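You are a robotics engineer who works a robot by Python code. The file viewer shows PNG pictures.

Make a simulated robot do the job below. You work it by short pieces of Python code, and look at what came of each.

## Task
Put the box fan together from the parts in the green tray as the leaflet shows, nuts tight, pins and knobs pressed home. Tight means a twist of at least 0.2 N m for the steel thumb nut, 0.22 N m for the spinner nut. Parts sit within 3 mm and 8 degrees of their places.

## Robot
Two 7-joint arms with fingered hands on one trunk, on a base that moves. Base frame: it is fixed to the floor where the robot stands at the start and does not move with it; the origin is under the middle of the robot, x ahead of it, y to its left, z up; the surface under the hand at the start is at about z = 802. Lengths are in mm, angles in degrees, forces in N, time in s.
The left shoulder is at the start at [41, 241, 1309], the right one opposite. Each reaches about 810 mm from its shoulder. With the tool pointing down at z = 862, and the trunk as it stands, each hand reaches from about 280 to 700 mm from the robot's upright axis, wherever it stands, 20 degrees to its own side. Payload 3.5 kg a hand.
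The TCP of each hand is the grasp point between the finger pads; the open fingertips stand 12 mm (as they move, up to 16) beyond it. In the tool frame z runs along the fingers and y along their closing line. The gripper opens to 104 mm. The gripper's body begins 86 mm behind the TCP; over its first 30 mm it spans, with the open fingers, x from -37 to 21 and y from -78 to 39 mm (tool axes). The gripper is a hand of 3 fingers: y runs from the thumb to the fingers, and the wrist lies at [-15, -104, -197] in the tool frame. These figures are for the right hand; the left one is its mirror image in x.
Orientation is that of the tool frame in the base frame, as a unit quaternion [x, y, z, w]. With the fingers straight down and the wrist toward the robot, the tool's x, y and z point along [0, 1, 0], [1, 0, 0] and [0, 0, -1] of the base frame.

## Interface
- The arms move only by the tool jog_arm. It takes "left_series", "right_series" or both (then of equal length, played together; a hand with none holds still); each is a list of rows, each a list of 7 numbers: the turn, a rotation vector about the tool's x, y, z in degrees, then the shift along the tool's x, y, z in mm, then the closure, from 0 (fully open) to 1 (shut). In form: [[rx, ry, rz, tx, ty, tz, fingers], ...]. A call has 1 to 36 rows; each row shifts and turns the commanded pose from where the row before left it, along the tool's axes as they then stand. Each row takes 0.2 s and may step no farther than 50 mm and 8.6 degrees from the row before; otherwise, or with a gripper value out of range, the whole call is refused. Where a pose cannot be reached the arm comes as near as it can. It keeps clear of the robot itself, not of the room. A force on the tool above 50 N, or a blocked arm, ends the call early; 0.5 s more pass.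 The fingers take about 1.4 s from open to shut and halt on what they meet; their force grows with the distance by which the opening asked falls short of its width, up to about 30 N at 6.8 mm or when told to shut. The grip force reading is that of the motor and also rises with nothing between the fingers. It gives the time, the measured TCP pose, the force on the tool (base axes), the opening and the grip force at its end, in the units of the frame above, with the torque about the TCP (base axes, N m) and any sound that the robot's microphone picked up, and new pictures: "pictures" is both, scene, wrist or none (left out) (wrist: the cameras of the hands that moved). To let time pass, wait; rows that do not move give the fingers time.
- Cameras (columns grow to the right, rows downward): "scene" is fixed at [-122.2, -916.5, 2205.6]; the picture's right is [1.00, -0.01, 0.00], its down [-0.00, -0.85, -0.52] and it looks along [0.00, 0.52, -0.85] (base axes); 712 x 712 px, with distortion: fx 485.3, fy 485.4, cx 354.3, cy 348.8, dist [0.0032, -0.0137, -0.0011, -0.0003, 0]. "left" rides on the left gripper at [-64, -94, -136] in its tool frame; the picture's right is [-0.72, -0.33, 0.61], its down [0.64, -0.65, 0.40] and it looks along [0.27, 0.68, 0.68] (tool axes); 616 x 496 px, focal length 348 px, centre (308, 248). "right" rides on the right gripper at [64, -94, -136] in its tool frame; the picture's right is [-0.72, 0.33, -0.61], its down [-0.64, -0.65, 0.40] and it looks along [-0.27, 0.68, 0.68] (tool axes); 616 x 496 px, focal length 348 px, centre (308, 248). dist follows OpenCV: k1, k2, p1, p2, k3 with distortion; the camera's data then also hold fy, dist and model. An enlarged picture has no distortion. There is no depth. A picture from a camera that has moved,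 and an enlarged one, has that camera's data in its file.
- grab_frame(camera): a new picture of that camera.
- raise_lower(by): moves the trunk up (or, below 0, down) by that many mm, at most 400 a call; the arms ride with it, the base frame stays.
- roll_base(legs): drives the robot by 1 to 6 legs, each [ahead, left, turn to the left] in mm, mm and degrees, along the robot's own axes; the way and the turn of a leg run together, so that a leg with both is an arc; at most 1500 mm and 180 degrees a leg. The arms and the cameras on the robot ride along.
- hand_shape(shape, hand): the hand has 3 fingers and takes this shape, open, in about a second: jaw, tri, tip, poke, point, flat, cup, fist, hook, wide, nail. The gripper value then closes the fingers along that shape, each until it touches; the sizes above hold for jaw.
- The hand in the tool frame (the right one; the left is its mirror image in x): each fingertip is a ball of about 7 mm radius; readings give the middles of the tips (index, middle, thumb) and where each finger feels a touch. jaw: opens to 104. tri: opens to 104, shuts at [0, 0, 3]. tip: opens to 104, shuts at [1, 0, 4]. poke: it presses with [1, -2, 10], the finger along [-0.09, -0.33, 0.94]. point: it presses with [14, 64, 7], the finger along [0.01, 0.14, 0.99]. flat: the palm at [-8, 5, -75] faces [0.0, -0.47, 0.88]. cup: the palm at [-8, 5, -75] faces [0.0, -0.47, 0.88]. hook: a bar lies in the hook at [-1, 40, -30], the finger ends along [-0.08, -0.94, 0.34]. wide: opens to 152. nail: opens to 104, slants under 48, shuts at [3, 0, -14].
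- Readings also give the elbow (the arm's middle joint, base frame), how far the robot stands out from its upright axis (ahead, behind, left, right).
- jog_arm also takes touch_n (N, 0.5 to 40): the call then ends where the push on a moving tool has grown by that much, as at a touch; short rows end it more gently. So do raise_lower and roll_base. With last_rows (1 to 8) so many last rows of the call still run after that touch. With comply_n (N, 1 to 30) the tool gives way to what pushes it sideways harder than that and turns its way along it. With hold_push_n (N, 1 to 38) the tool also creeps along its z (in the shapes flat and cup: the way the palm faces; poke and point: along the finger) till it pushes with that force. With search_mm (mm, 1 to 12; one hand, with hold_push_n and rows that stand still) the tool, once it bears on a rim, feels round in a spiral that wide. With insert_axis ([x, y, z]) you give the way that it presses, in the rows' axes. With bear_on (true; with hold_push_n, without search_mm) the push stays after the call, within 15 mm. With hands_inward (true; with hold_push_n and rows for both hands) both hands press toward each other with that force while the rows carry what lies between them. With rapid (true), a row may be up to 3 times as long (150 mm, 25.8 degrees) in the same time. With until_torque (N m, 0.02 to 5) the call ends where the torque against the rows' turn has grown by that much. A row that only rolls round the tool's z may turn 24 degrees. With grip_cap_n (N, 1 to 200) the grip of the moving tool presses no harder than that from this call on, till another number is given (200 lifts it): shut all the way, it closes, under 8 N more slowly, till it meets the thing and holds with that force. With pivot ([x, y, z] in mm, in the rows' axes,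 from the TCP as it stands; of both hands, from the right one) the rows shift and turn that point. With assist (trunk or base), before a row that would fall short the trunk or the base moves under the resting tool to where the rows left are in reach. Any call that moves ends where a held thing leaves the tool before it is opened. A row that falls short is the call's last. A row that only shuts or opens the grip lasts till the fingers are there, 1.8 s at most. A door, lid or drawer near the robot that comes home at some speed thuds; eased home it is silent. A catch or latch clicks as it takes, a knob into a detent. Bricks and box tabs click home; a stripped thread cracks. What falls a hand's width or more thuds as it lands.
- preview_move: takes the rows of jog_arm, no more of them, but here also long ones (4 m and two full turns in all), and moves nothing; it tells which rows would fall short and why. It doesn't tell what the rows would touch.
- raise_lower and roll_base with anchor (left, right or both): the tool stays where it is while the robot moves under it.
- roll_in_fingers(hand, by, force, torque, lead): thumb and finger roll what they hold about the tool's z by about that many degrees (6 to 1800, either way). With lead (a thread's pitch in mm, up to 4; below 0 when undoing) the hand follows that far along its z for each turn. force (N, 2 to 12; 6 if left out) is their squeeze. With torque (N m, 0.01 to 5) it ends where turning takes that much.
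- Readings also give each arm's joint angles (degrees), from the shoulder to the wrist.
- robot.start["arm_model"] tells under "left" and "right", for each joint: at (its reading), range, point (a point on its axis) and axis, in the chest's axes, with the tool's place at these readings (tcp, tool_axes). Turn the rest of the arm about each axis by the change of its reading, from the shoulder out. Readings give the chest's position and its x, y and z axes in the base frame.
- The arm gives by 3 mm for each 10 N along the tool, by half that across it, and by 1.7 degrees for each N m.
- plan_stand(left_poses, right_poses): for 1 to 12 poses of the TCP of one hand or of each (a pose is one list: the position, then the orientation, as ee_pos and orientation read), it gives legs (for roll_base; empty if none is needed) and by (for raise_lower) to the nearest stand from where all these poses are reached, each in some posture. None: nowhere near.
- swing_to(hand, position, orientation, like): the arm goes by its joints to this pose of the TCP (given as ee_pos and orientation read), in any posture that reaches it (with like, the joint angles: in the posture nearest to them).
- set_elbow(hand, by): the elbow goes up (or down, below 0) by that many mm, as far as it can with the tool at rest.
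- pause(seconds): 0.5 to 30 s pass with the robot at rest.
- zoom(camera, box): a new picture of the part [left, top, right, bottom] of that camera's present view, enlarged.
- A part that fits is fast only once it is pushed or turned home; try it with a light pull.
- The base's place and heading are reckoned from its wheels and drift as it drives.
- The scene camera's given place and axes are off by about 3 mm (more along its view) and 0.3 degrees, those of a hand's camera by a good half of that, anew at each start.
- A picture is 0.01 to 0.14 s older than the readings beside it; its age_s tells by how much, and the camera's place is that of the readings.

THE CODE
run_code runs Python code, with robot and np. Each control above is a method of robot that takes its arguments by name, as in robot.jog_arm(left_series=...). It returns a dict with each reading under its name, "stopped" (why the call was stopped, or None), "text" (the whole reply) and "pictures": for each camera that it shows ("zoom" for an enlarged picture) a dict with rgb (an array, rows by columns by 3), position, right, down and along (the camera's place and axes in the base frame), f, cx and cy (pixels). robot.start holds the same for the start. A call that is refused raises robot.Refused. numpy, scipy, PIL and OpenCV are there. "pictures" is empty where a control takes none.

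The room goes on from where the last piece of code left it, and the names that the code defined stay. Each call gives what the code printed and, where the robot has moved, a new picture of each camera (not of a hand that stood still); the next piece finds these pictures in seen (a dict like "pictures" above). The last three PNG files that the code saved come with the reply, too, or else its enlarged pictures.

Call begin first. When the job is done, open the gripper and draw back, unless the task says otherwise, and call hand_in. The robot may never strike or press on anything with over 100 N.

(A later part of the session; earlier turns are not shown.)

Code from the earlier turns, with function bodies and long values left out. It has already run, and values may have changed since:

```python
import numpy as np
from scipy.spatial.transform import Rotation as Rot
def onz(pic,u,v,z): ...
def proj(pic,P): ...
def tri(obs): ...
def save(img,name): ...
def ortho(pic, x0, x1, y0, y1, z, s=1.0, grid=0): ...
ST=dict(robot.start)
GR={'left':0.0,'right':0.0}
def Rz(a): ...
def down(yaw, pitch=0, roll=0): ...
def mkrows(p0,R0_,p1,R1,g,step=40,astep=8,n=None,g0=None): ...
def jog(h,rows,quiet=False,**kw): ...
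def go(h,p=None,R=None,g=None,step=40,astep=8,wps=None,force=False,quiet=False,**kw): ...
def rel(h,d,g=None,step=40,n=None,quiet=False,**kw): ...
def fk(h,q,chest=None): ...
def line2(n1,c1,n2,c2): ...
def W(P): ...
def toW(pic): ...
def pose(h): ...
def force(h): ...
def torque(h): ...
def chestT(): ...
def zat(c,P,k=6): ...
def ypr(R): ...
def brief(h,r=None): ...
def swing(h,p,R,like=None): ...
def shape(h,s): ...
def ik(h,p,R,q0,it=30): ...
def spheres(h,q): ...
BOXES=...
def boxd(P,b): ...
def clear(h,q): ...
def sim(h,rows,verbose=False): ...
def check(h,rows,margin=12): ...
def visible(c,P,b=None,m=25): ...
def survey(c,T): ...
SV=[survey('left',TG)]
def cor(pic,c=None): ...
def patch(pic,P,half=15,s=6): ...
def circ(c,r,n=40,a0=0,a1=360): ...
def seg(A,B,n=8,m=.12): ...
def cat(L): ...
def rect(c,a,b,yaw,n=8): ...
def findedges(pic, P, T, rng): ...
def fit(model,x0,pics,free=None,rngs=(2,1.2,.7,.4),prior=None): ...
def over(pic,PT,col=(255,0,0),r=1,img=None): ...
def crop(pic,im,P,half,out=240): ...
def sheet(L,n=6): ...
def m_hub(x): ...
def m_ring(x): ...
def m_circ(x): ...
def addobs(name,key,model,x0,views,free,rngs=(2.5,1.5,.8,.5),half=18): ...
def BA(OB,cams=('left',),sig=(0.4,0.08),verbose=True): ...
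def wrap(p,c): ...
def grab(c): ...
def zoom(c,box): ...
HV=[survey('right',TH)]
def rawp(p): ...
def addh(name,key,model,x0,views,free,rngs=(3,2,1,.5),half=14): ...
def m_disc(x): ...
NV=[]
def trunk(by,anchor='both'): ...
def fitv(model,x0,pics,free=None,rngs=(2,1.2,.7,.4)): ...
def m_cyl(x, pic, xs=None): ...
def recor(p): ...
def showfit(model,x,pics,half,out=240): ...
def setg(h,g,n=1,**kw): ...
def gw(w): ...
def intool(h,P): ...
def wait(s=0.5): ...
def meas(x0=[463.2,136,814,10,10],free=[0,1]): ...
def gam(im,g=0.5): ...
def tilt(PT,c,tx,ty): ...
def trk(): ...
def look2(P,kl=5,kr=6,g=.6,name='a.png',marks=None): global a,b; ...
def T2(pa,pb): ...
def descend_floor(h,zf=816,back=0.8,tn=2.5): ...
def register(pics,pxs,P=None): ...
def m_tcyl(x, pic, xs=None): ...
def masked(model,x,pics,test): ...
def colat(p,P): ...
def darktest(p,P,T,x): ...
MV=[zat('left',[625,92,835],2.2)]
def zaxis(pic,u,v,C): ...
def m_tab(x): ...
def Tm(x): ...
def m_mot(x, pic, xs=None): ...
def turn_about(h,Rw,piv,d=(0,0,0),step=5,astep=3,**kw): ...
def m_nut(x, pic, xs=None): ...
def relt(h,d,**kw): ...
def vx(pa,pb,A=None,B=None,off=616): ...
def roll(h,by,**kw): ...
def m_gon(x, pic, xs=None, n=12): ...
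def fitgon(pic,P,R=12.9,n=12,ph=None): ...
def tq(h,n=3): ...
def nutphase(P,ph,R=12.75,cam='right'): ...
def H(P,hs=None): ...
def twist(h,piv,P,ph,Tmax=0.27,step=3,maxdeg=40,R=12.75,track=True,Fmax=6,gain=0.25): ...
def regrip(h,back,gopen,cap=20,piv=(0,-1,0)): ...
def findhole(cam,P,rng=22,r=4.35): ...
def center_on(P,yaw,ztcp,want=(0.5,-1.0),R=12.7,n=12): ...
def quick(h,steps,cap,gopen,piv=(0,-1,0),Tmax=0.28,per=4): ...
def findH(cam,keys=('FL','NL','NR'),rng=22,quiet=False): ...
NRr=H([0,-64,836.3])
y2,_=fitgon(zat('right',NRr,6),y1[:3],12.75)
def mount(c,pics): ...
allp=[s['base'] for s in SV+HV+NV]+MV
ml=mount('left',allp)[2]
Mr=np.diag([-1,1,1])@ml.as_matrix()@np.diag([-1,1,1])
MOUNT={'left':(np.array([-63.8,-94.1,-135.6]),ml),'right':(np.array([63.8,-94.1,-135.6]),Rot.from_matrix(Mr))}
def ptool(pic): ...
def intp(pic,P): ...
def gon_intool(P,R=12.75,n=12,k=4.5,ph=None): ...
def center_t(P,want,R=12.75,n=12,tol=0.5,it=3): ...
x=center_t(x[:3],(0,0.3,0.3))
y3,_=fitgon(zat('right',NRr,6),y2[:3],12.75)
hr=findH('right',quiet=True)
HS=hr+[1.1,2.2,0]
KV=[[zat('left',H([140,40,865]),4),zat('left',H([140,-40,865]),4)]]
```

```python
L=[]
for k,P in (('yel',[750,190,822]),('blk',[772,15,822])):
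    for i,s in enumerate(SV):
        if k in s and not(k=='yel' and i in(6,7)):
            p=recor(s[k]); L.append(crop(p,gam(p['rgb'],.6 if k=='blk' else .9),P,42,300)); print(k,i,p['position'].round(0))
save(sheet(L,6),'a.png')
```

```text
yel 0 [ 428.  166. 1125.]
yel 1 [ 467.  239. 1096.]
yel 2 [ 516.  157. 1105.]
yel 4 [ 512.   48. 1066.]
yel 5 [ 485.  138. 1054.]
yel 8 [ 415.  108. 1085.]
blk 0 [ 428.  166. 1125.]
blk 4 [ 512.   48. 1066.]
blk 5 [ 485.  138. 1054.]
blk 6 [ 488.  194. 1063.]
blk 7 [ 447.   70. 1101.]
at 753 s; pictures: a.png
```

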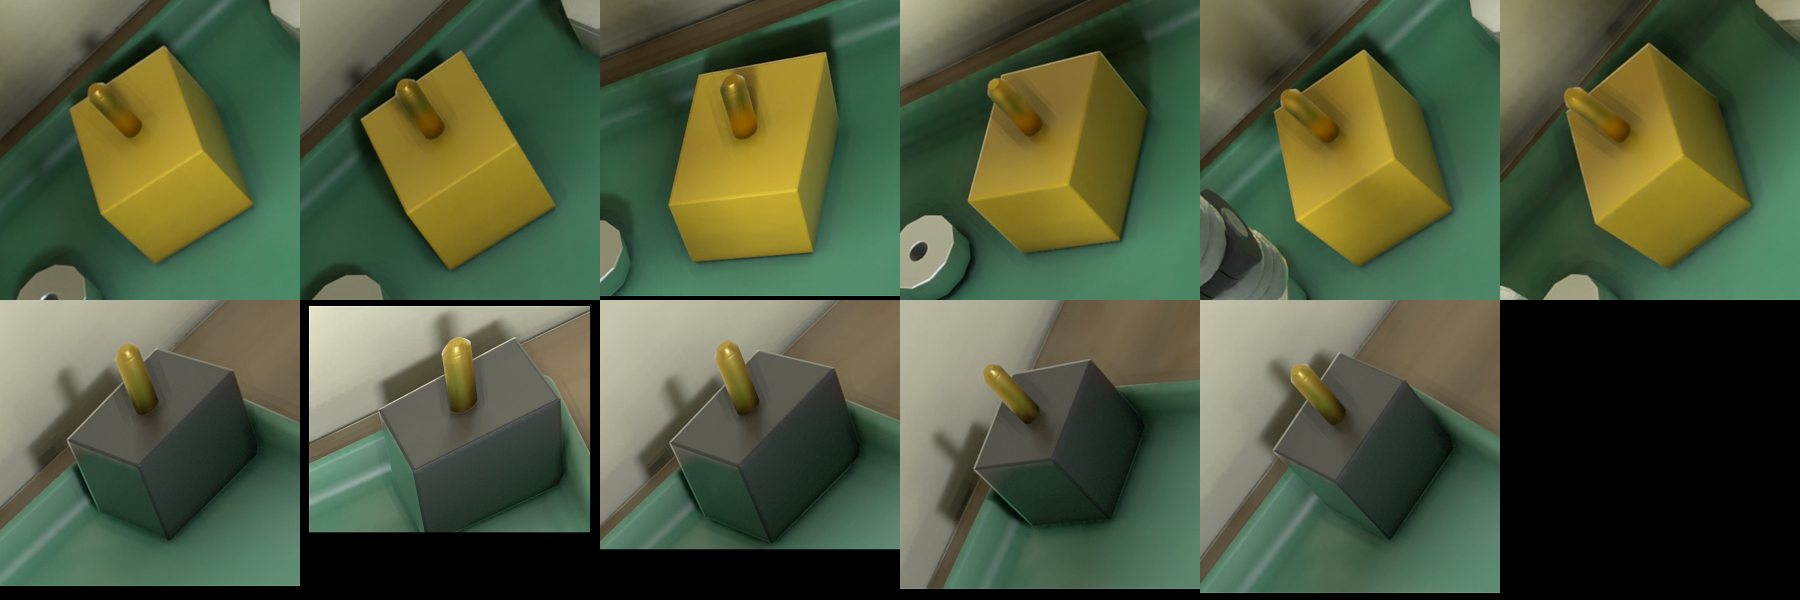

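```python
def cropray(pic,P,half,out,cx,cy):
    u,v=proj(pic,P)[0]; sc=pic['f']/((np.array(P)-pic['position'])@pic['along']); h=half*sc; k=out/(2*h)
    return (u-h+cx/k, v-h+cy/k)
def m_box(x,pic,xs=None): # cx,cy,ztop,a,b,yaw,h,(tx,ty)
    xs=x if xs is None else xs
    def V(x):
        R=Rz(x[5]); 
        if len(x)>7: R=Rot.from_rotvec(np.radians([x[7],x[8],0]))*R
        T=[x[:3]+R.apply([sx*x[3]/2,sy*x[4]/2,0]) for sx,sy in((1,1),(-1,1),(-1,-1),(1,-1))]; return T,[t+R.apply([0,0,-x[6]]) for t in T]
    T,B=V(x); Ts,Bs=V(xs); L=[seg(T[i],T[(i+1)%4],10) for i in range(4)]; vis=[]
    for i in range(4):
        m=(Ts[i]+Ts[(i+1)%4])/2; n=m-xs[:3]; n/=np.linalg.norm(n); d=pic['position']-m; vis.append(n@d/np.linalg.norm(d)>0.06)
        if vis[-1]: L.append(seg(B[i],B[(i+1)%4],10))
    for i in range(4):
        if vis[i] or vis[i-1]: L.append(seg(T[i],B[i],8))
    return cat(L)
def fit_click(pic,P,half,out,top,bot,zf=804):
    # top: 4 corner clicks (crop px), bot: (index, click) of one bottom corner
    q=[cropray(pic,P,half,out,*c) for c in top]; Bp=onz(pic,*cropray(pic,P,half,out,*bot[1]),zf); z,_=zaxis(pic,*q[bot[0]],Bp)
    C=np.array([onz(pic,*c,z) for c in q]); return C
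py=recor(SV[5]['yel']); Cy=fit_click(py,[750,190,822],42,300,[(164,50),(75,110),(97,220),(194,158)],(3,(252,210))); print(Cy)
pk=recor(SV[5]['blk']); Ck=fit_click(pk,[772,15,822],42,300,[(158,51),(70,143),(139,166),(235,68)],(2,(171,243))); print(Ck)
def box0(C):
    e1=C[0]-C[3]+C[1]-C[2]; e2=C[1]-C[0]+C[2]-C[3]
    return np.r_[C.mean(0),np.linalg.norm(e1)/2,np.linalg.norm(e2)/2,np.degrees(np.arctan2(e1[1],e1[0])),C[0,2]-804]
xy,r=fitv(m_box,box0(Cy),[py],[0,1,3,4,5,6],rngs=(1.5,1,.5)); print(xy,r)
xk,r=fitv(m_box,box0(Ck),[pk],[0,1,3,4,5,6],rngs=(1.5,1,.5)); print(xk,r)
for p,P,x,c0,c1 in ((py,[750,190,822],xy,(127,133),(90,95)),(pk,[772,15,822],xk,(146,107),(127,46))):
    B=onz(p,*cropray(p,P,42,300,*c0),x[2]); print('shaft base in block',Rz(-x[5]).apply(B-x[:3]),'top',zaxis(p,*cropray(p,P,42,300,*c1),B))
save(np.hstack(showfit(m_box,xy,[py],42,400)+showfit(m_box,xk,[pk],42,400)),'a.png')
# pockets: corners from old right view and the new left one
HS0=np.array([528.6,-208.9,-0.25])
save(np.vstack([np.hstack([gam(recor(HV[i][k])['rgb'],.8) for k in ('kL','kR')]) for i in (4,7)]),'b.png')
```

```text
[[764.65 169.02 832.83]
 [772.68 199.81 832.83]
 [731.25 210.07 832.83]
 [723.75 178.98 832.83]]
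[[788.38  -3.84 832.59]
 [785.87  27.97 832.59]
 [757.16  25.42 832.59]
 [759.62  -6.51 832.59]]
[748.19 189.66 832.83  43.02  32.42 -13.27  28.42] 0.04028694022426271
[773.68  10.65 832.59  28.85  32.42   4.76  29.43] 0.03068833112758125
shaft base in block [0.9 1.  0. ] top (np.float64(850.8213062775887), np.float64(1.2774758680071678))
shaft base in block [0.03 0.35 0.  ] top (np.float64(851.7399587501001), np.float64(1.1994655885811112))
at 753 s; pictures: a.png, b.png
```

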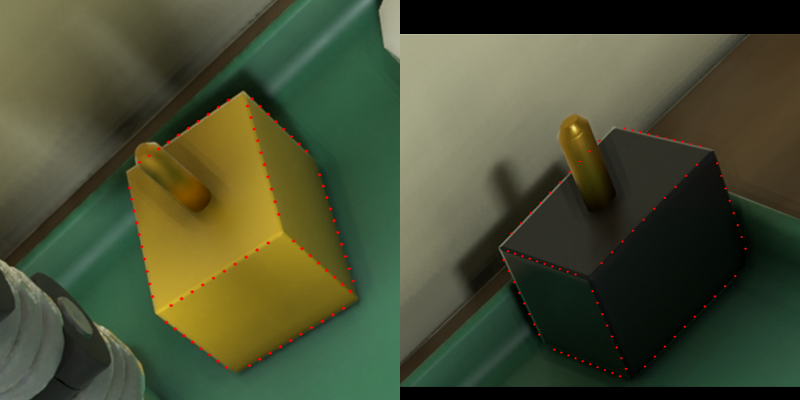

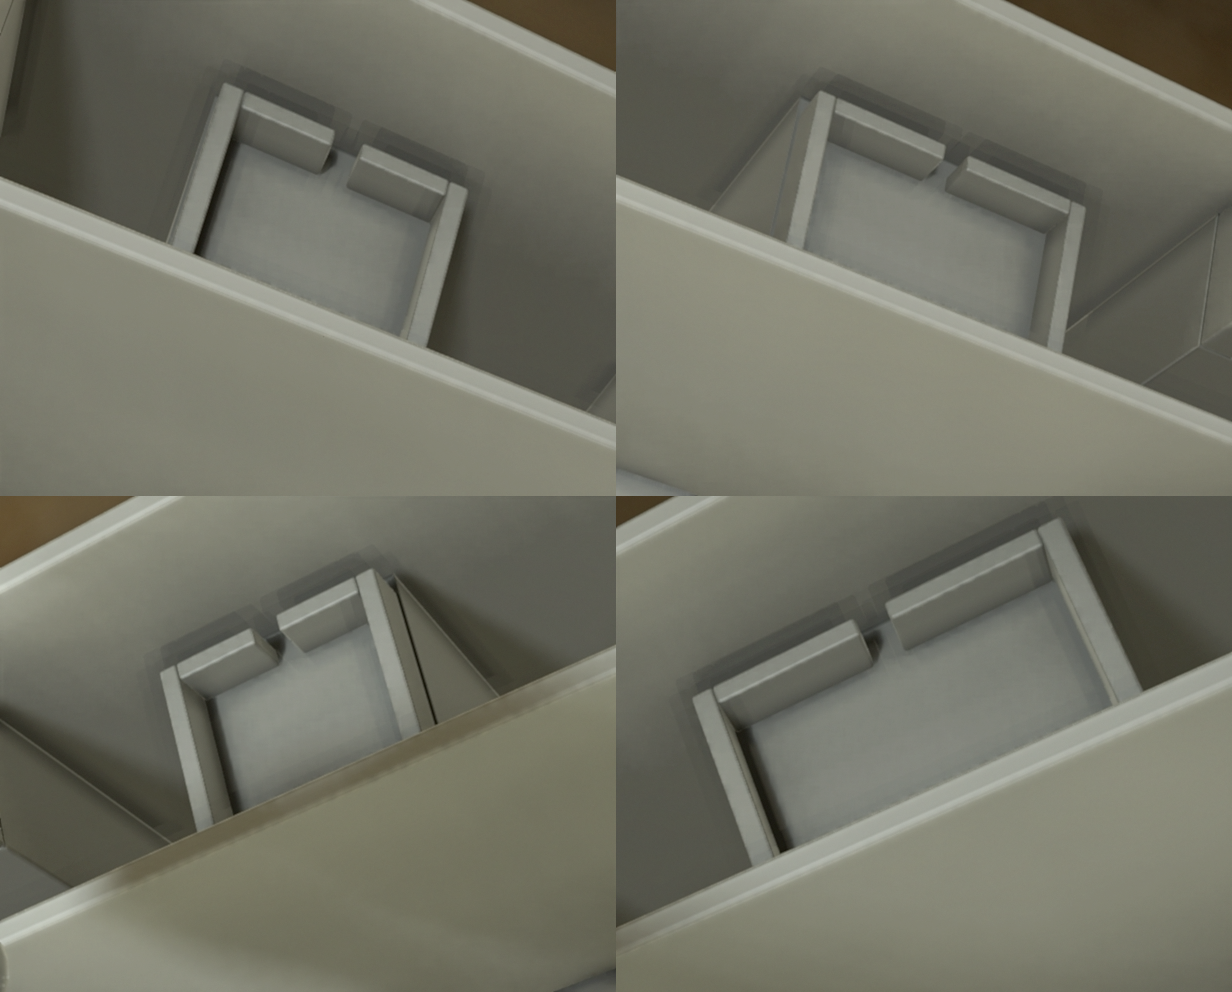

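```python
def inH(P,hs=None):
    hs=HS if hs is None else hs
    return Rz(-hs[2]).apply(np.array(P,float)-[hs[0],hs[1],0])
A4={k:recor(HV[4][k]) for k in('kL','kR')};A7={k:recor(HV[7][k]) for k in('kL','kR')}
for n,k,p4,p7 in [('L outer left','kL',(225,83),(160,177)),('L outer right','kL',(467,190),(373,73)),('L inner left','kL',(241,104),(181,182)),('L inner right','kL',(444,195),(357,89)),('L floor left','kL',(238,141),(207,201)),('L floor right','kL',(432,223),(368,128)),('L notch l','kL',(331,144),(255,146)),('L notch r','kL',(358,156),(281,132)),
                  ('R outer left','kR',(204,91),(77,201)),('R outer right','kR',(469,207),(443,22)),('R inner left','kR',(217,110),(101,206)),('R inner right','kR',(453,214),(425,47)),('R floor right','kR',(431,233),(437,82))]:
    P,e=tri([(A4[k],*p4),(A7[k],*p7)]); print(n,inH(P,HS0),e)
save(np.zeros((8,8,3)),'a.png')
```

```text
L outer left [156.58  57.17 872.05] [0.83, 0.83]
L outer right [156.95  21.54 871.43] [0.87, 0.87]
L inner left [154.79  54.38 871.25] [0.7, 0.7]
L inner right [155.2   24.45 871.24] [1.36, 1.36]
L floor left [153.12  53.15 865.31] [1.06, 1.06]
L floor right [150.04  24.93 869.74] [0.72, 0.72]
L notch l [154.46  41.5  871.67] [0.75, 0.75]
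L notch r [155.34  37.44 870.5 ] [0.86, 0.86]
R outer left [157.06 -16.09 871.47] [1.0, 1.0]
R outer right [156.99 -64.67 871.66] [0.97, 0.97]
R inner left [154.68 -18.78 871.48] [0.93, 0.93]
R inner right [153.95 -61.61 872.61] [1.11, 1.11]
R floor right [154.29 -61.88 863.85] [0.97, 0.97]
at 753 s; pictures: a.png
```

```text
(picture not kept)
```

```python
go('left',[630,-20,925],down(25,5),step=25); wait(.5)
k1=zat('left',[774,10,820],6); print(k1['position'])
go('left',wps=[([560,100,925],down(10,0)),([620,330,880],down(-20,0)),([680,330,860],down(-45,0))],step=30); wait(.5)
k2=zat('left',[748,190,820],5); print(k2['position'])
save(np.hstack([gam(k1['rgb'],.5),gam(k2['rgb'],.8)]),'a.png')
```

```text
left t=755.0 p=[630.41 -22.54 926.1 ] ypr=[24.68  4.86 -0.42] F=[-0.4 -0.6 -0.5] T=[ 0.   -0.02  0.  ] w=101.7 gf=0.0 elb=[ 414.  200. 1127.]
[ 562.3  -124.16 1052.48]
PREVIEW: left hand would fall short: row 18 (row 18: the arm is stretched; short by 12.0 mm and 5.0 degrees; the last pose is in reach with the trunk moved by -50.0 mm; with assist the robot looks for a place from which the rows are in reach)
left fingertips at the last pose, as now bent (base frame): [[607.0, 470.0, 854.0], [618.0, 485.0, 854.0], [511.0, 533.0, 856.0]]
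CLEARANCE (7, 'wrist', 'shelf', 17) [ 87.  53. -85.  28. 127. -67. -80.]
Traceback (most recent call last):
  File "code104", line 3, in <module>
    go('left',wps=[([560,100,925],down(10,0)),([620,330,880],down(-20,0)),([680,330,860],down(-45,0))],step=30); wait(.5)
    ~~^^^^^^^^^^^^^^^^^^^^^^^^^^^^^^^^^^^^^^^^^^^^^^^^^^^^^^^^^^^^^^^^^^^^^^^^^^^^^^^^^^^^^^^^^^^^^^^^^^^^^^^^^
  File "code6", line 56, in go
    if not force and not check(h,rows): raise RuntimeError('not in reach')
                                        ^^^^^^^^^^^^^^^^^^^^^^^^^^^^^^^^^^
RuntimeError: not in reach
at 756 s; pictures: scene, left, 1417_zoom.png
```

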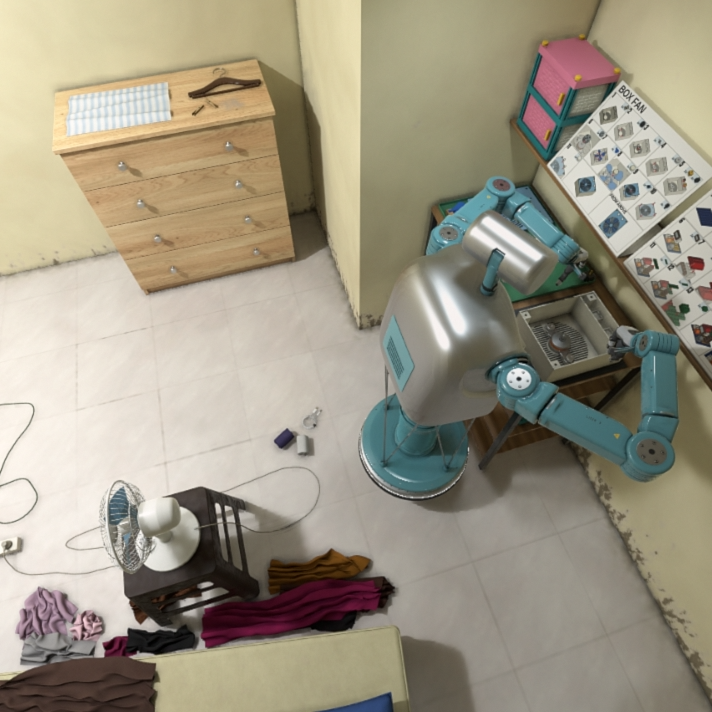

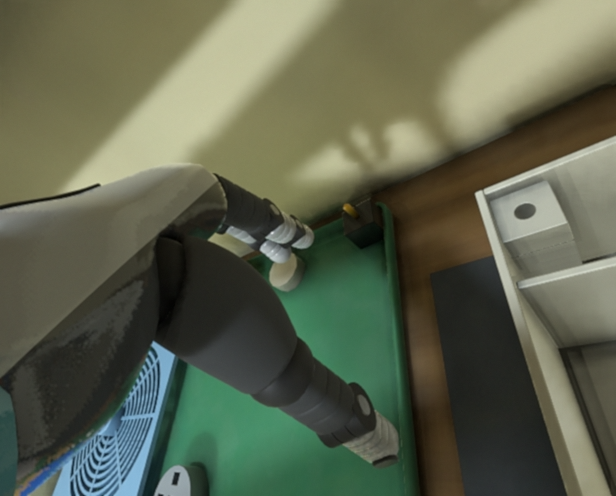

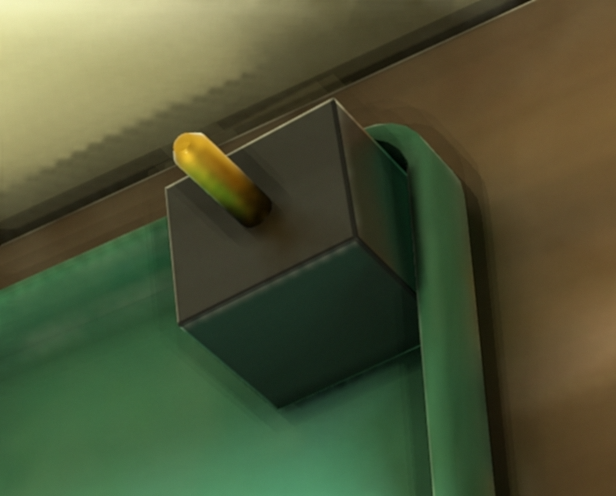

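```python
go('left',wps=[([580,-60,940],down(10,0)),([625,-178,935],down(0,0))],step=30); wait(.6)
print(clear('left',ST['left_joint angles'])[:3])
t,Rt,pts,ax=fk('left',ST['left_joint angles']); print(t,pose('left')[0],pts[5],ax[5])
s1=zat('scene',pts[5]+[30,0,0],6); 
def cylpts(c,axis,r,hl):
    axis=axis/np.linalg.norm(axis); e1=np.cross(axis,[0,0,1]);e1/=np.linalg.norm(e1);e2=np.cross(axis,e1); an=np.linspace(0,2*np.pi,40)
    ring=r*(np.cos(an)[:,None]*e1+np.sin(an)[:,None]*e2); return np.vstack([c+ring+s*hl*axis for s in(-1,1)])
shelf=lambda u,z:np.array([[u,v,z] for v in range(-400,100,6)])
im=over(s1,cylpts(pts[5],ax[5],42,50)); im=over(s1,shelf(627,1123),(0,0,255),img=im)
g=grab('right'); im2=over(g,shelf(627,1123),(0,0,255),r=.6); im2=over(g,cylpts(pts[5],ax[5],42,50),img=im2,r=.6)
save(im,'a.png'); save(im2,'b.png')
```

```text
near (33, 'body', 'shelf', 7)
left t=757.6 p=[ 626.14 -177.46  932.5 ] ypr=[0.17 0.02 0.16] F=[ 0.2 -0.4  0.1] T=[-0.   -0.01 -0.01] w=101.6 gf=0.1 elb=[ 454.  107. 1134.]
[(34, 'flange', 'shelf'), (36, 'body', 'shelf'), (44, 'wrist', 'shelf')]
[ 626.34 -178.36  931.85] [ 626.09 -177.65  932.5 ] [ 521.33 -163.7  1128.88] [-0.79 -0.11 -0.6 ]
at 758 s; pictures: scene, left, a.png, b.png
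```

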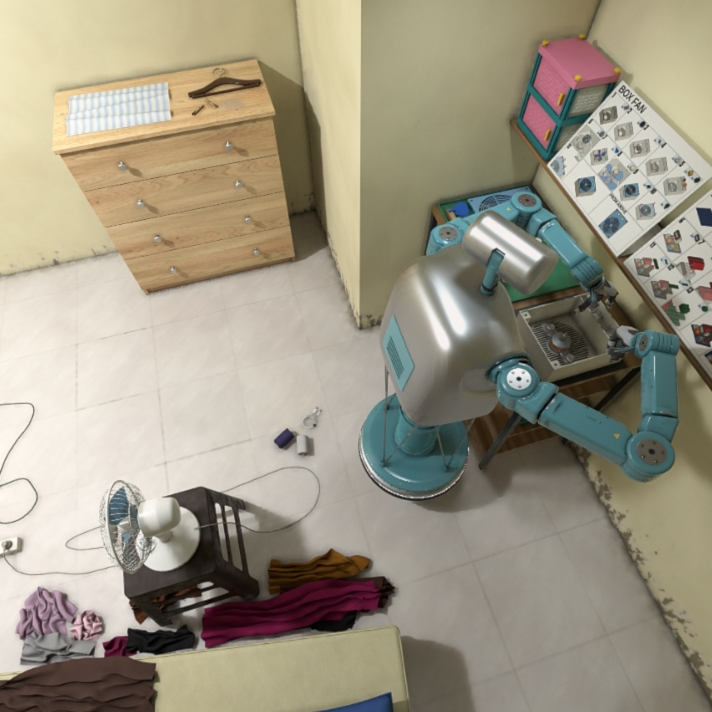

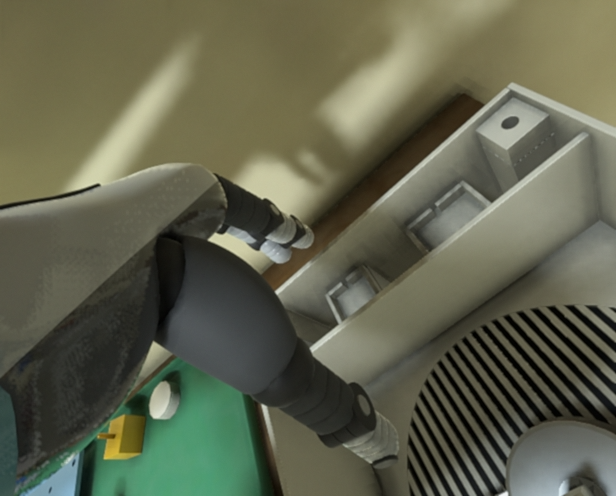

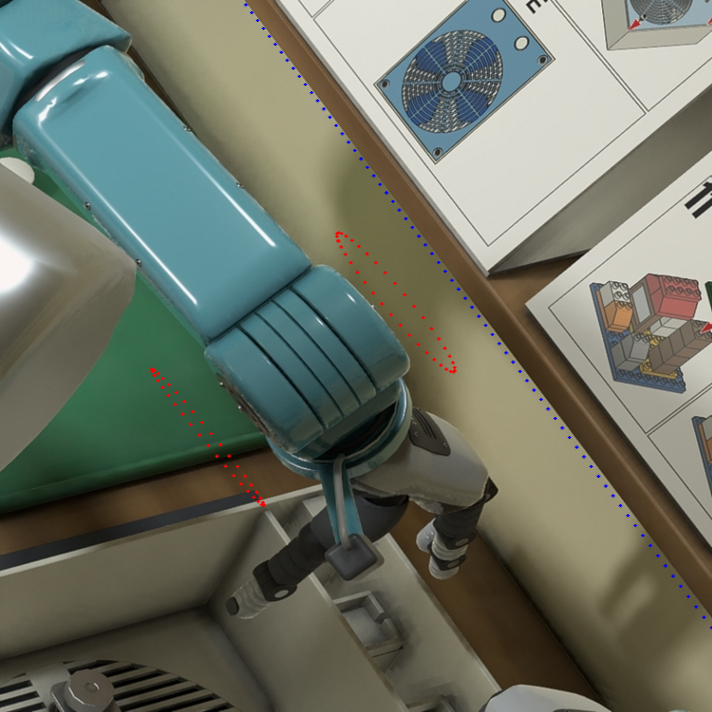

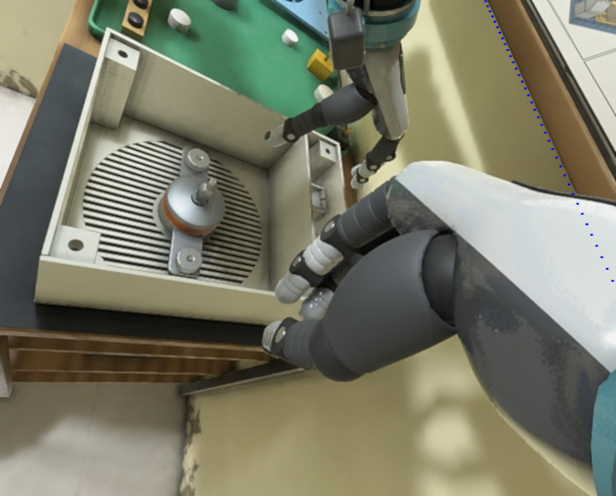

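```python
def spheres(h,q):
    t,Rt,pts,ax=fk(h,q); sx=1 if h=='right' else -1
    S=[('elbow',pts[3],72),('wrist',pts[5],52),('flange',pts[6],42)]
    for a in (.25,.5,.75): S.append(('fore',pts[3]*(1-a)+pts[5]*a,52))
    S.append(('upper',(pts[1]+pts[3])/2,65))
    S.append(('cam',t+Rt@np.array([64*sx,-94,-136]),28))
    S.append(('body',t+Rt@np.array([-8*sx,-25,-115]),42))
    S.append(('knuck',t+Rt@np.array([-2*sx,25,-75]),25))
    return S
setg('left',0.12,1)
C=H([0,0,0]); go('left',[C[0],C[1],935],down(HS[2])); go('left',[C[0],C[1],834],down(HS[2]),step=12,touch_n=4)
setg('left',0.6,2,grip_cap_n=18); wait(.5); brief('left')
p,R=pose('left'); r=jog('left',mkrows(p,R,p+[-24,7,0],Rz(-0.6)*R,GR['left'],n=16)); wait(.5); brief('left')
f=force('left'); rel('left',[0.15*f[0],0.15*f[1],0],quiet=True)
setg('left',0.12,1,grip_cap_n=200); rel('left',[0,0,100],step=15)
go('left',[540,-60,940],down(0)); wait(.5)
HS=HS+[-23,7,-.6]; hr=findH('right'); HS=hr+[1.1,2.2,0]
save(grab('right')['rgb'],'a.png')
```

```text
w 88.7 gf 0.0 tips [[-7.8, 47.3, 5.3], [8.5, 47.3, 3.8], [0.7, -42.3, 5.1]] {'left_mean force': [-0.04, 0.02, -0.23], 'right_mean force': [0.06, -0.31, 0.0]}
left t=760.3 p=[ 526.52 -216.52  933.9 ] ypr=[ 0.83 -0.07  0.09] F=[ 0.5  0.4 -0.3] T=[-0.01  0.02 -0.01] w=92.3 gf=0.2 elb=[ 461.   75. 1130.]
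left t=764.7 p=[ 521.82 -219.12  835.2 ] ypr=[ 0.67 -0.14  0.18] F=[-0.2 -0.9  0.2] T=[ 0.02 -0.02  0.  ] w=92.3 gf=0.1 elb=[ 450.   68. 1075.]
w 53.1 gf 17.9 tips [[-10.0, 32.4, 4.0], [9.0, 34.4, 3.8], [-0.3, -34.0, 3.1]] {'left_mean force': [1.69, 0.24, 2.88], 'left_touch': [[-7.4, 30.0, 4.5], [8.3, 31.1, 2.9], [-0.3, -31.5, 2.2]], 'right_mean force': [0.09, 0.08, -0.24]}
left t=766.7 p=[ 525.18 -221.54  840.9 ] ypr=[ 0.67  0.25 -0.53] F=[ 1.7 -4.3  9.7] T=[ 0.06  0.06 -0.04] w=49.5 gf=18.8 elb=[ 454.   72. 1077.]
left t=770.2 p=[ 505.51 -216.11  845.  ] ypr=[ 0.17  0.48 -0.64] F=[11.7 -6.8 12.2] T=[ 0.    0.05 -0.1 ] w=50.8 gf=17.9 elb=[ 455.   71. 1081.]
  left_touch: [[-11.2, 33.3, 3.4], [9.1, 37.7, 4.6], [-2.5, -24.5, 3.2]]
left t=770.7 p=[ 505.28 -215.84  845.2 ] ypr=[ 0.17  0.48 -0.64] F=[11.3 -6.2 15.4] T=[-0.15 -0.08 -0.11] w=51.0 gf=17.9 elb=[ 455.   71. 1081.]
w 92.4 gf 0.1 tips [[-8.8, 53.5, 4.0], [9.2, 52.7, 3.8], [0.0, -54.4, 2.9]] {'left_mean force': [0.36, -0.31, 10.04], 'right_mean force': [-0.1, -0.15, 0.18]}
left t=775.0 p=[ 500.19 -214.37  934.6 ] ypr=[ 0.1  -0.14 -0.39] F=[ 0.1 -0.7 -0.1] T=[-0.01  0.    0.  ] w=92.3 gf=0.0 elb=[ 460.   74. 1125.]
left t=776.3 p=[539.95 -58.29 942.6 ] ypr=[-0.47  0.07 -0.09] F=[0.6 0.  0.4] T=[0.01 0.01 0.04] w=92.3 gf=0.2 elb=[ 389.  233. 1136.]
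right FL [ 657.68 -115.14  896.7 ] 0.96 0.1
right NL [ 412.47 -114.76  896.7 ] 0.96 0.04
right NR [ 411.76 -309.72  896.7 ] 0.94 0.04
right [ 509.78 -212.48   -0.16] 0.24
at 777 s; pictures: scene, left, a.png
```

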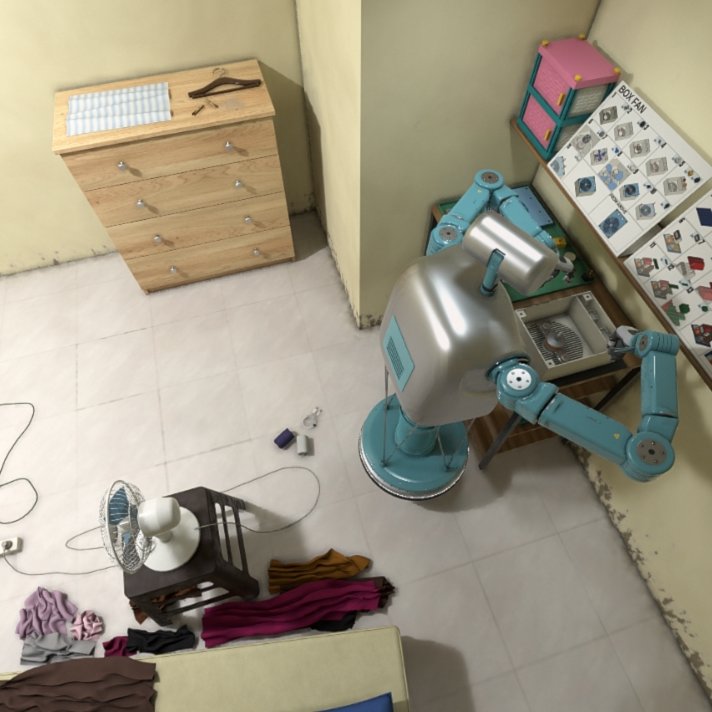

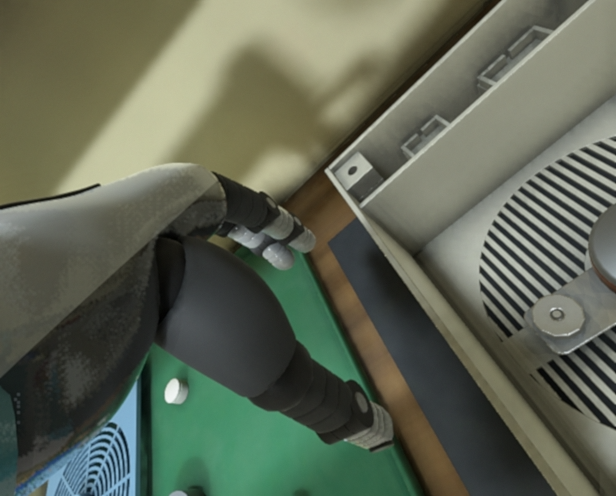

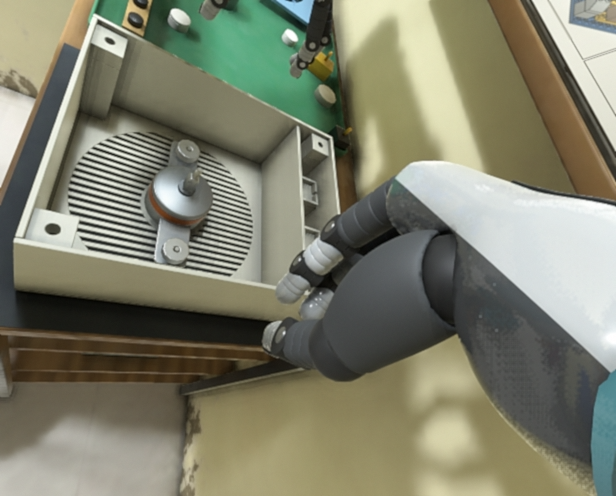

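```python
BOXES['housing']=([394,-327,800],[685,-93,900])
v2,v3,v4=[recor(SV[i]['base']) for i in (2,3,4)]
print(vx((150,95),(290,27),v2,v3,off=0), vx((232,150),(331,83),v2,v3,off=0), vx((130,165),(331,83),v4,v3,off=0))
k2=recor(SV[5]['blk']); 
# tray rim at the black block
print(onz(k1,425,300,819),onz(k1,470,300,819),onz(k1,100,255,819), onz(k1,380,128,819))
save(np.hstack([ortho(k1,740,830,-40,50,z,5,10) for z in (815,820)]),'a.png'); save(np.hstack([ortho(k2,740,830,-40,50,z,5,10) for z in (815,820)]),'b.png')
```

```text
[865.53 601.76 917.68 859.7 ] [800.75 513.03 826.1  826.64] [ 2943.52  3575.29    56.7  -1694.08]
[755.75  -8.96 819.  ] [752.6  -16.17 819.  ] [792.48  52.41 819.  ] [792.83  -3.73 819.  ]
at 777 s; pictures: a.png, b.png
```

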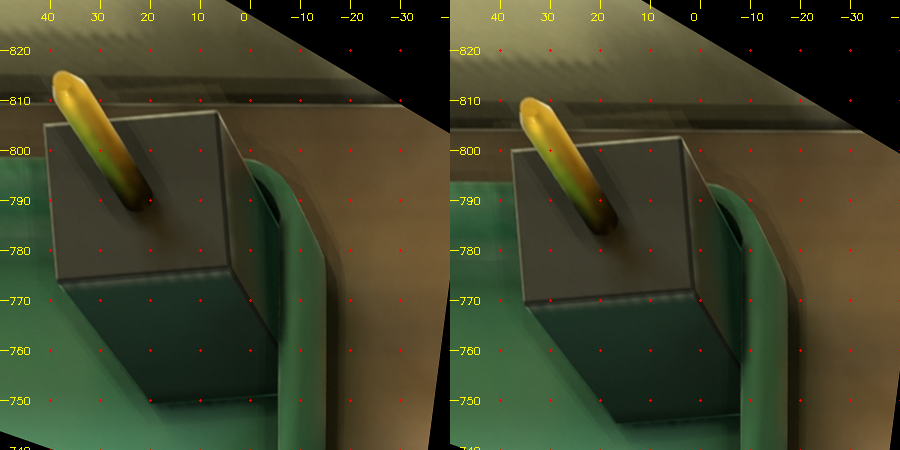

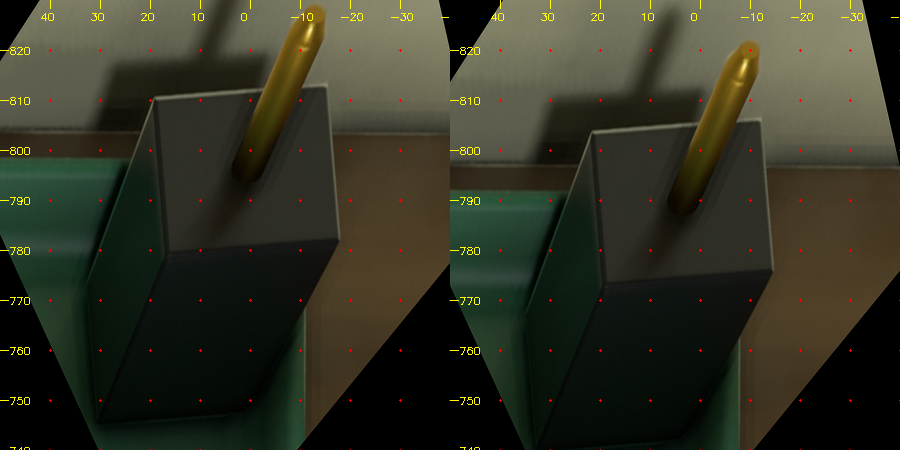

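```python
zf=zoom('right',[120,350,300,495]); 
save(np.hstack([ortho(zf,740,940,-600,-300,0,2,20),ortho(recor(HV[2]['base']),740,940,-700,-400,0,2,20)]),'a.png')
```

```text
at 777 s; pictures: a.png
```

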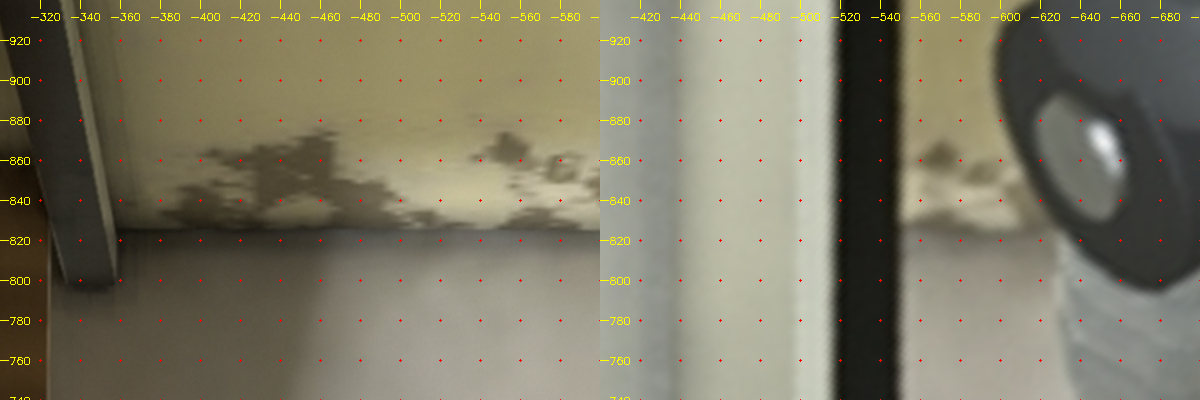

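```python
BOXES['back']=([826,-2000,0],[1200,900,2500])
go('right',[570,-430,985],down(28,0))
go('left',[580,120,915],down(-10,0,15))
shape('left','tip'); setg('left',0.42,1)
RY=down(-13.3,0,33)
go('left',wps=[([640,180,880],RY),([742,191,872],RY)],step=25); wait(.6); print(ST['left_joint angles'])
pic=zat('left',xy[:3]-[0,0,10],3.5); xy2,r=fitv(m_box,xy,[pic],[0,1,5],rngs=(4,3,2,1,.5)); print(xy2,r,intp(pic,xy2[:3]))
save(over(pic,m_box(xy2,pic)),'a.png')
```

```text
right t=778.0 p=[ 573.14 -430.14  985.4 ] ypr=[28.1  -0.03  0.36] F=[-0.4 -0.2  0.5] T=[-0.01 -0.01  0.  ] w=10.0 gf=0.0 elb=[ 308. -707. 1171.]
left t=779.5 p=[580.39 120.49 911.2 ] ypr=[-9.69 -0.15 14.97] F=[ 0.1  0.2 -0.1] T=[ 0.01  0.01 -0.01] w=92.3 gf=0.0 elb=[ 284.  308. 1136.]
left t=780.4 p=[580.35 119.98 911.6 ] ypr=[-9.61 -0.06 15.06] F=[-1.   0.8  1.1] T=[0.03 0.01 0.  ] w=92.4 gf=0.0 elb=[ 284.  308. 1136.]
[[0.5, 58.2, 2.3], [8.8, -3.2, -43.3], [-0.1, -58.6, 2.5]]
w 59.0 gf 0.0 tips [[0.1, 37.0, 4.4], [8.6, -3.9, -47.0], [-0.3, -37.2, 3.2]] {'left_mean force': [-0.01, 0.11, 0.01], 'right_mean force': [-0.17, 0.2, 0.13]}
near (26, 'wrist', 'shelf', 8)
left t=784.1 p=[741.83 191.54 874.2 ] ypr=[-13.32  -0.48  32.96] F=[-0.5  0.   0.3] T=[-0.02  0.01 -0.03] w=59.2 gf=0.1 elb=[ 378.  246. 1115.]
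[93.2, 50.2, -98.0, 81.3, 39.8, -55.1, 28.7]
[750.18 189.88 832.83  43.02  32.42 -13.46  28.42] 0.09595104946050904 [-22.4    6.95  35.44]
at 785 s; pictures: scene, right, left, a.png
```

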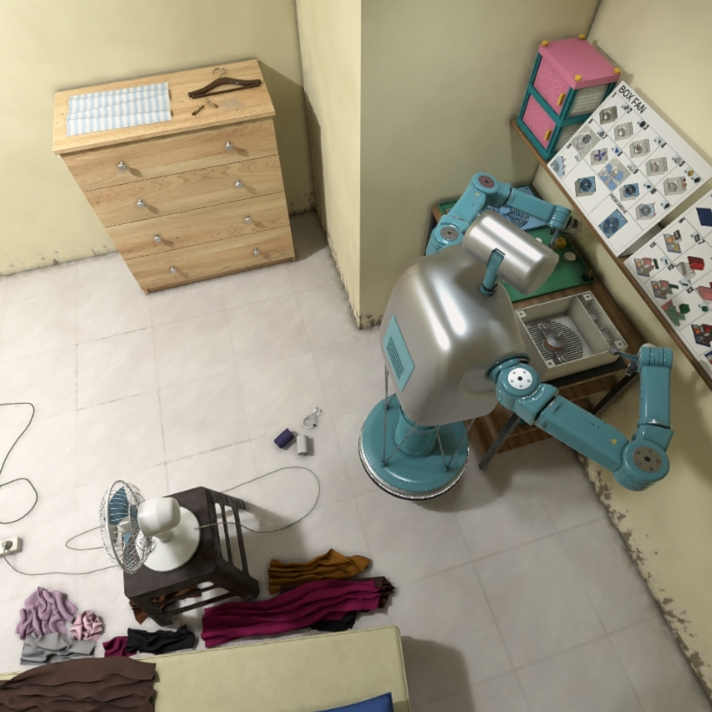

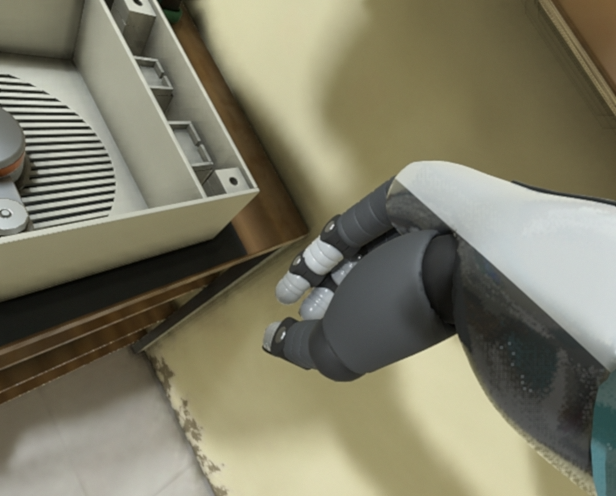

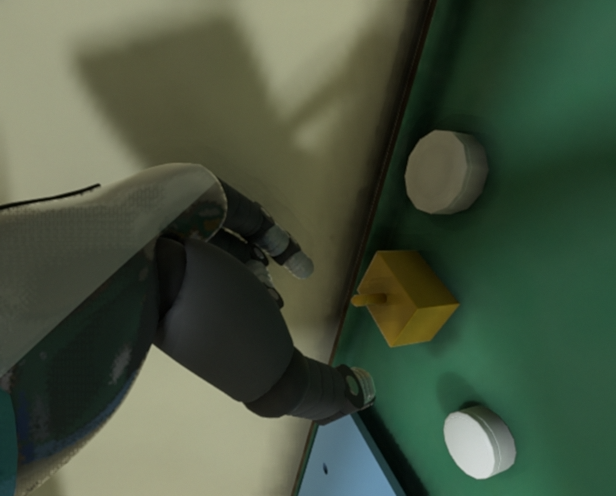

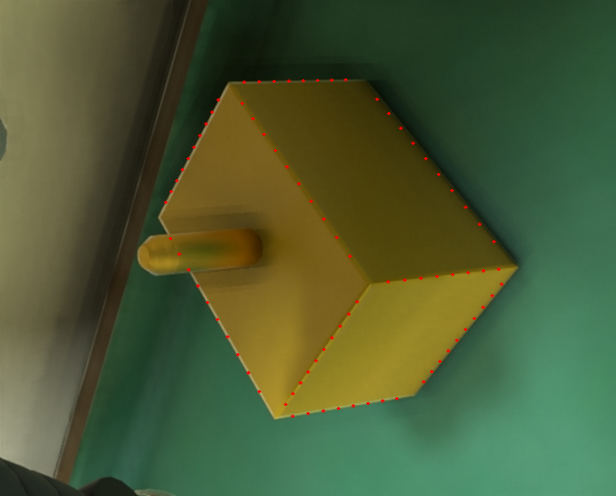

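```python
def goto_intool(pic,P,want,step=5,**kw):
    # move so that world point P (as seen in pic) lands at tool coordinates want
    return relt(pic['cam'],intp(pic,P)-np.array(want),step=step,**kw)
G=xy2[:3]-[0,0,7]; e=intp(pic,G)-[0,-1,3.6]; d=pose('left')[1].apply(e); print(d)
rel('left',[d[0],d[1],0],quiet=True); rel('left',[0,0,d[2]],step=5,touch_n=3); wait(.5)
pic=zat('left',xy2[:3]-[0,0,10],3); xy3,r=fitv(m_box,xy2,[pic],[0,1,2],rngs=(3,2,1,.5)); print(xy3,r,intp(pic,xy3[:3]-[0,0,7]))
save(over(pic,m_box(xy3,pic)),'a.png')
```

```text
[  7.26  -3.19 -45.94]
left t=787.8 p=[749.12 187.58 829.5 ] ypr=[-13.37  -0.32  33.11] F=[ 0.2  0.4 -0.2] T=[ 0.03  0.04 -0.03] w=59.2 gf=0.2 elb=[ 389.  229. 1099.]
[748.98 189.46 833.64  43.02  32.42 -13.46  28.42] 0.0655007353567198 [ 1.1  -1.8   2.69]
at 788 s; pictures: scene, left, a.png
```

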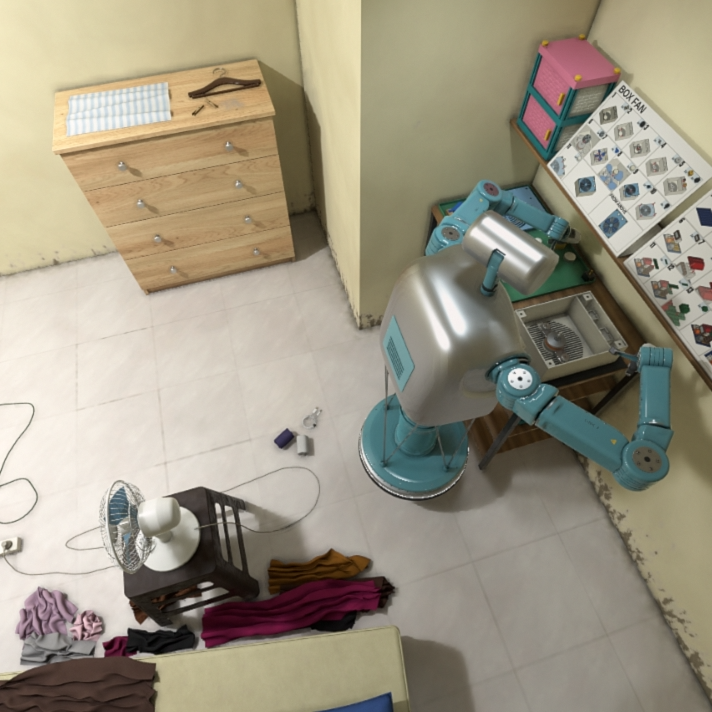

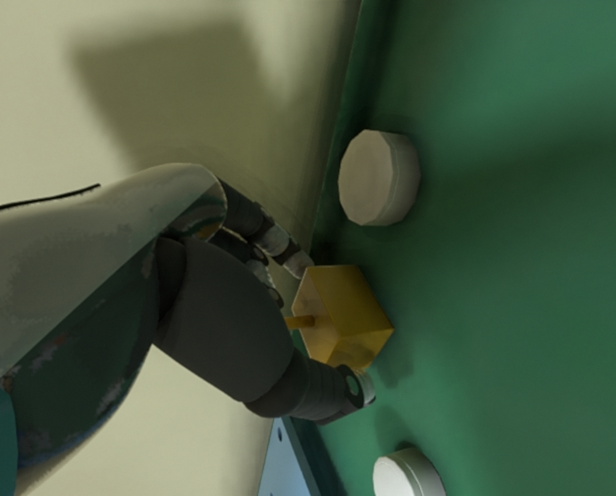

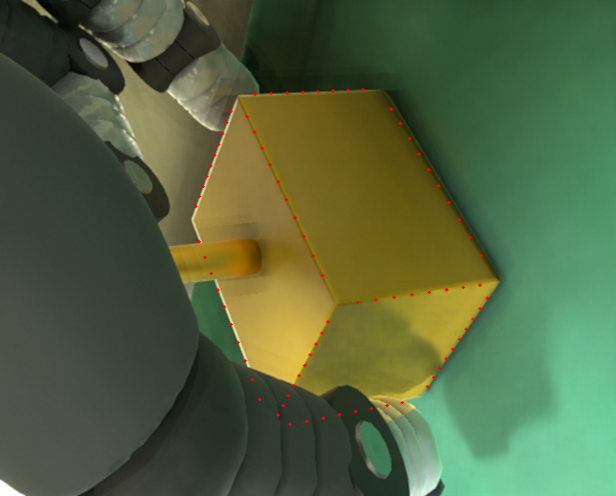

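```python
setg('left',1.0,1,grip_cap_n=11); wait(.5); brief('left')
rel('left',[0,0,35],step=7); wait(.3)
RP=down(-90,0,33)
go('left',wps=[([660,170,875],RY),([610,120,900],down(-45,0,33)),([600,60,940],RP)],step=30); print(ST['left_joint angles'])
go('left',wps=[([600,-240,940],RP),([640,-250,934],RP)],step=30); wait(.6); print(ST['left_joint angles'],clear('left',ST['left_joint angles'])[:2])
look2(pose('left')[0]+[0,0,-15],2.5,4,.9)
```

```text
w 38.2 gf 11.4 tips [[-0.1, 24.0, 4.4], [8.9, -3.8, -52.4], [0.6, -27.9, 2.8]] {'left_mean force': [-0.06, 0.07, 0.04], 'left_touch': [[-0.4, 19.8, 3.8], None, [0.4, -22.2, 2.1]], 'right_mean force': [-0.07, -0.06, 0.02]}
left t=790.5 p=[748.74 186.96 828.2 ] ypr=[-13.35  -0.4   33.04] F=[-1.   0.3 -0.6] T=[-0.03 -0.04  0.02] w=37.2 gf=11.2 elb=[ 389.  230. 1100.]
left t=791.9 p=[750.91 187.28 863.4 ] ypr=[-13.35  -0.4   33.04] F=[-0.2  1.  -0.5] T=[0.03 0.01 0.03] w=37.2 gf=10.6 elb=[ 386.  237. 1113.]
  left_touch: [[0.1, 19.9, 4.3], None, [-0.5, -21.7, 3.0]]
Traceback (most recent call last):
  File "code111", line 2, in <module>
    rel('left',[0,0,35],step=7); wait(.3)
                                 ~~~~^^^^
  File "code37", line 2, in wait
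    r=upd(robot.pause(seconds=s)); return r
          ~~~~~~~~~~~^^^^^^^^^^^
Refused: 0.3 is not a number from 0.5 to 30
at 792 s; pictures: scene, left
```

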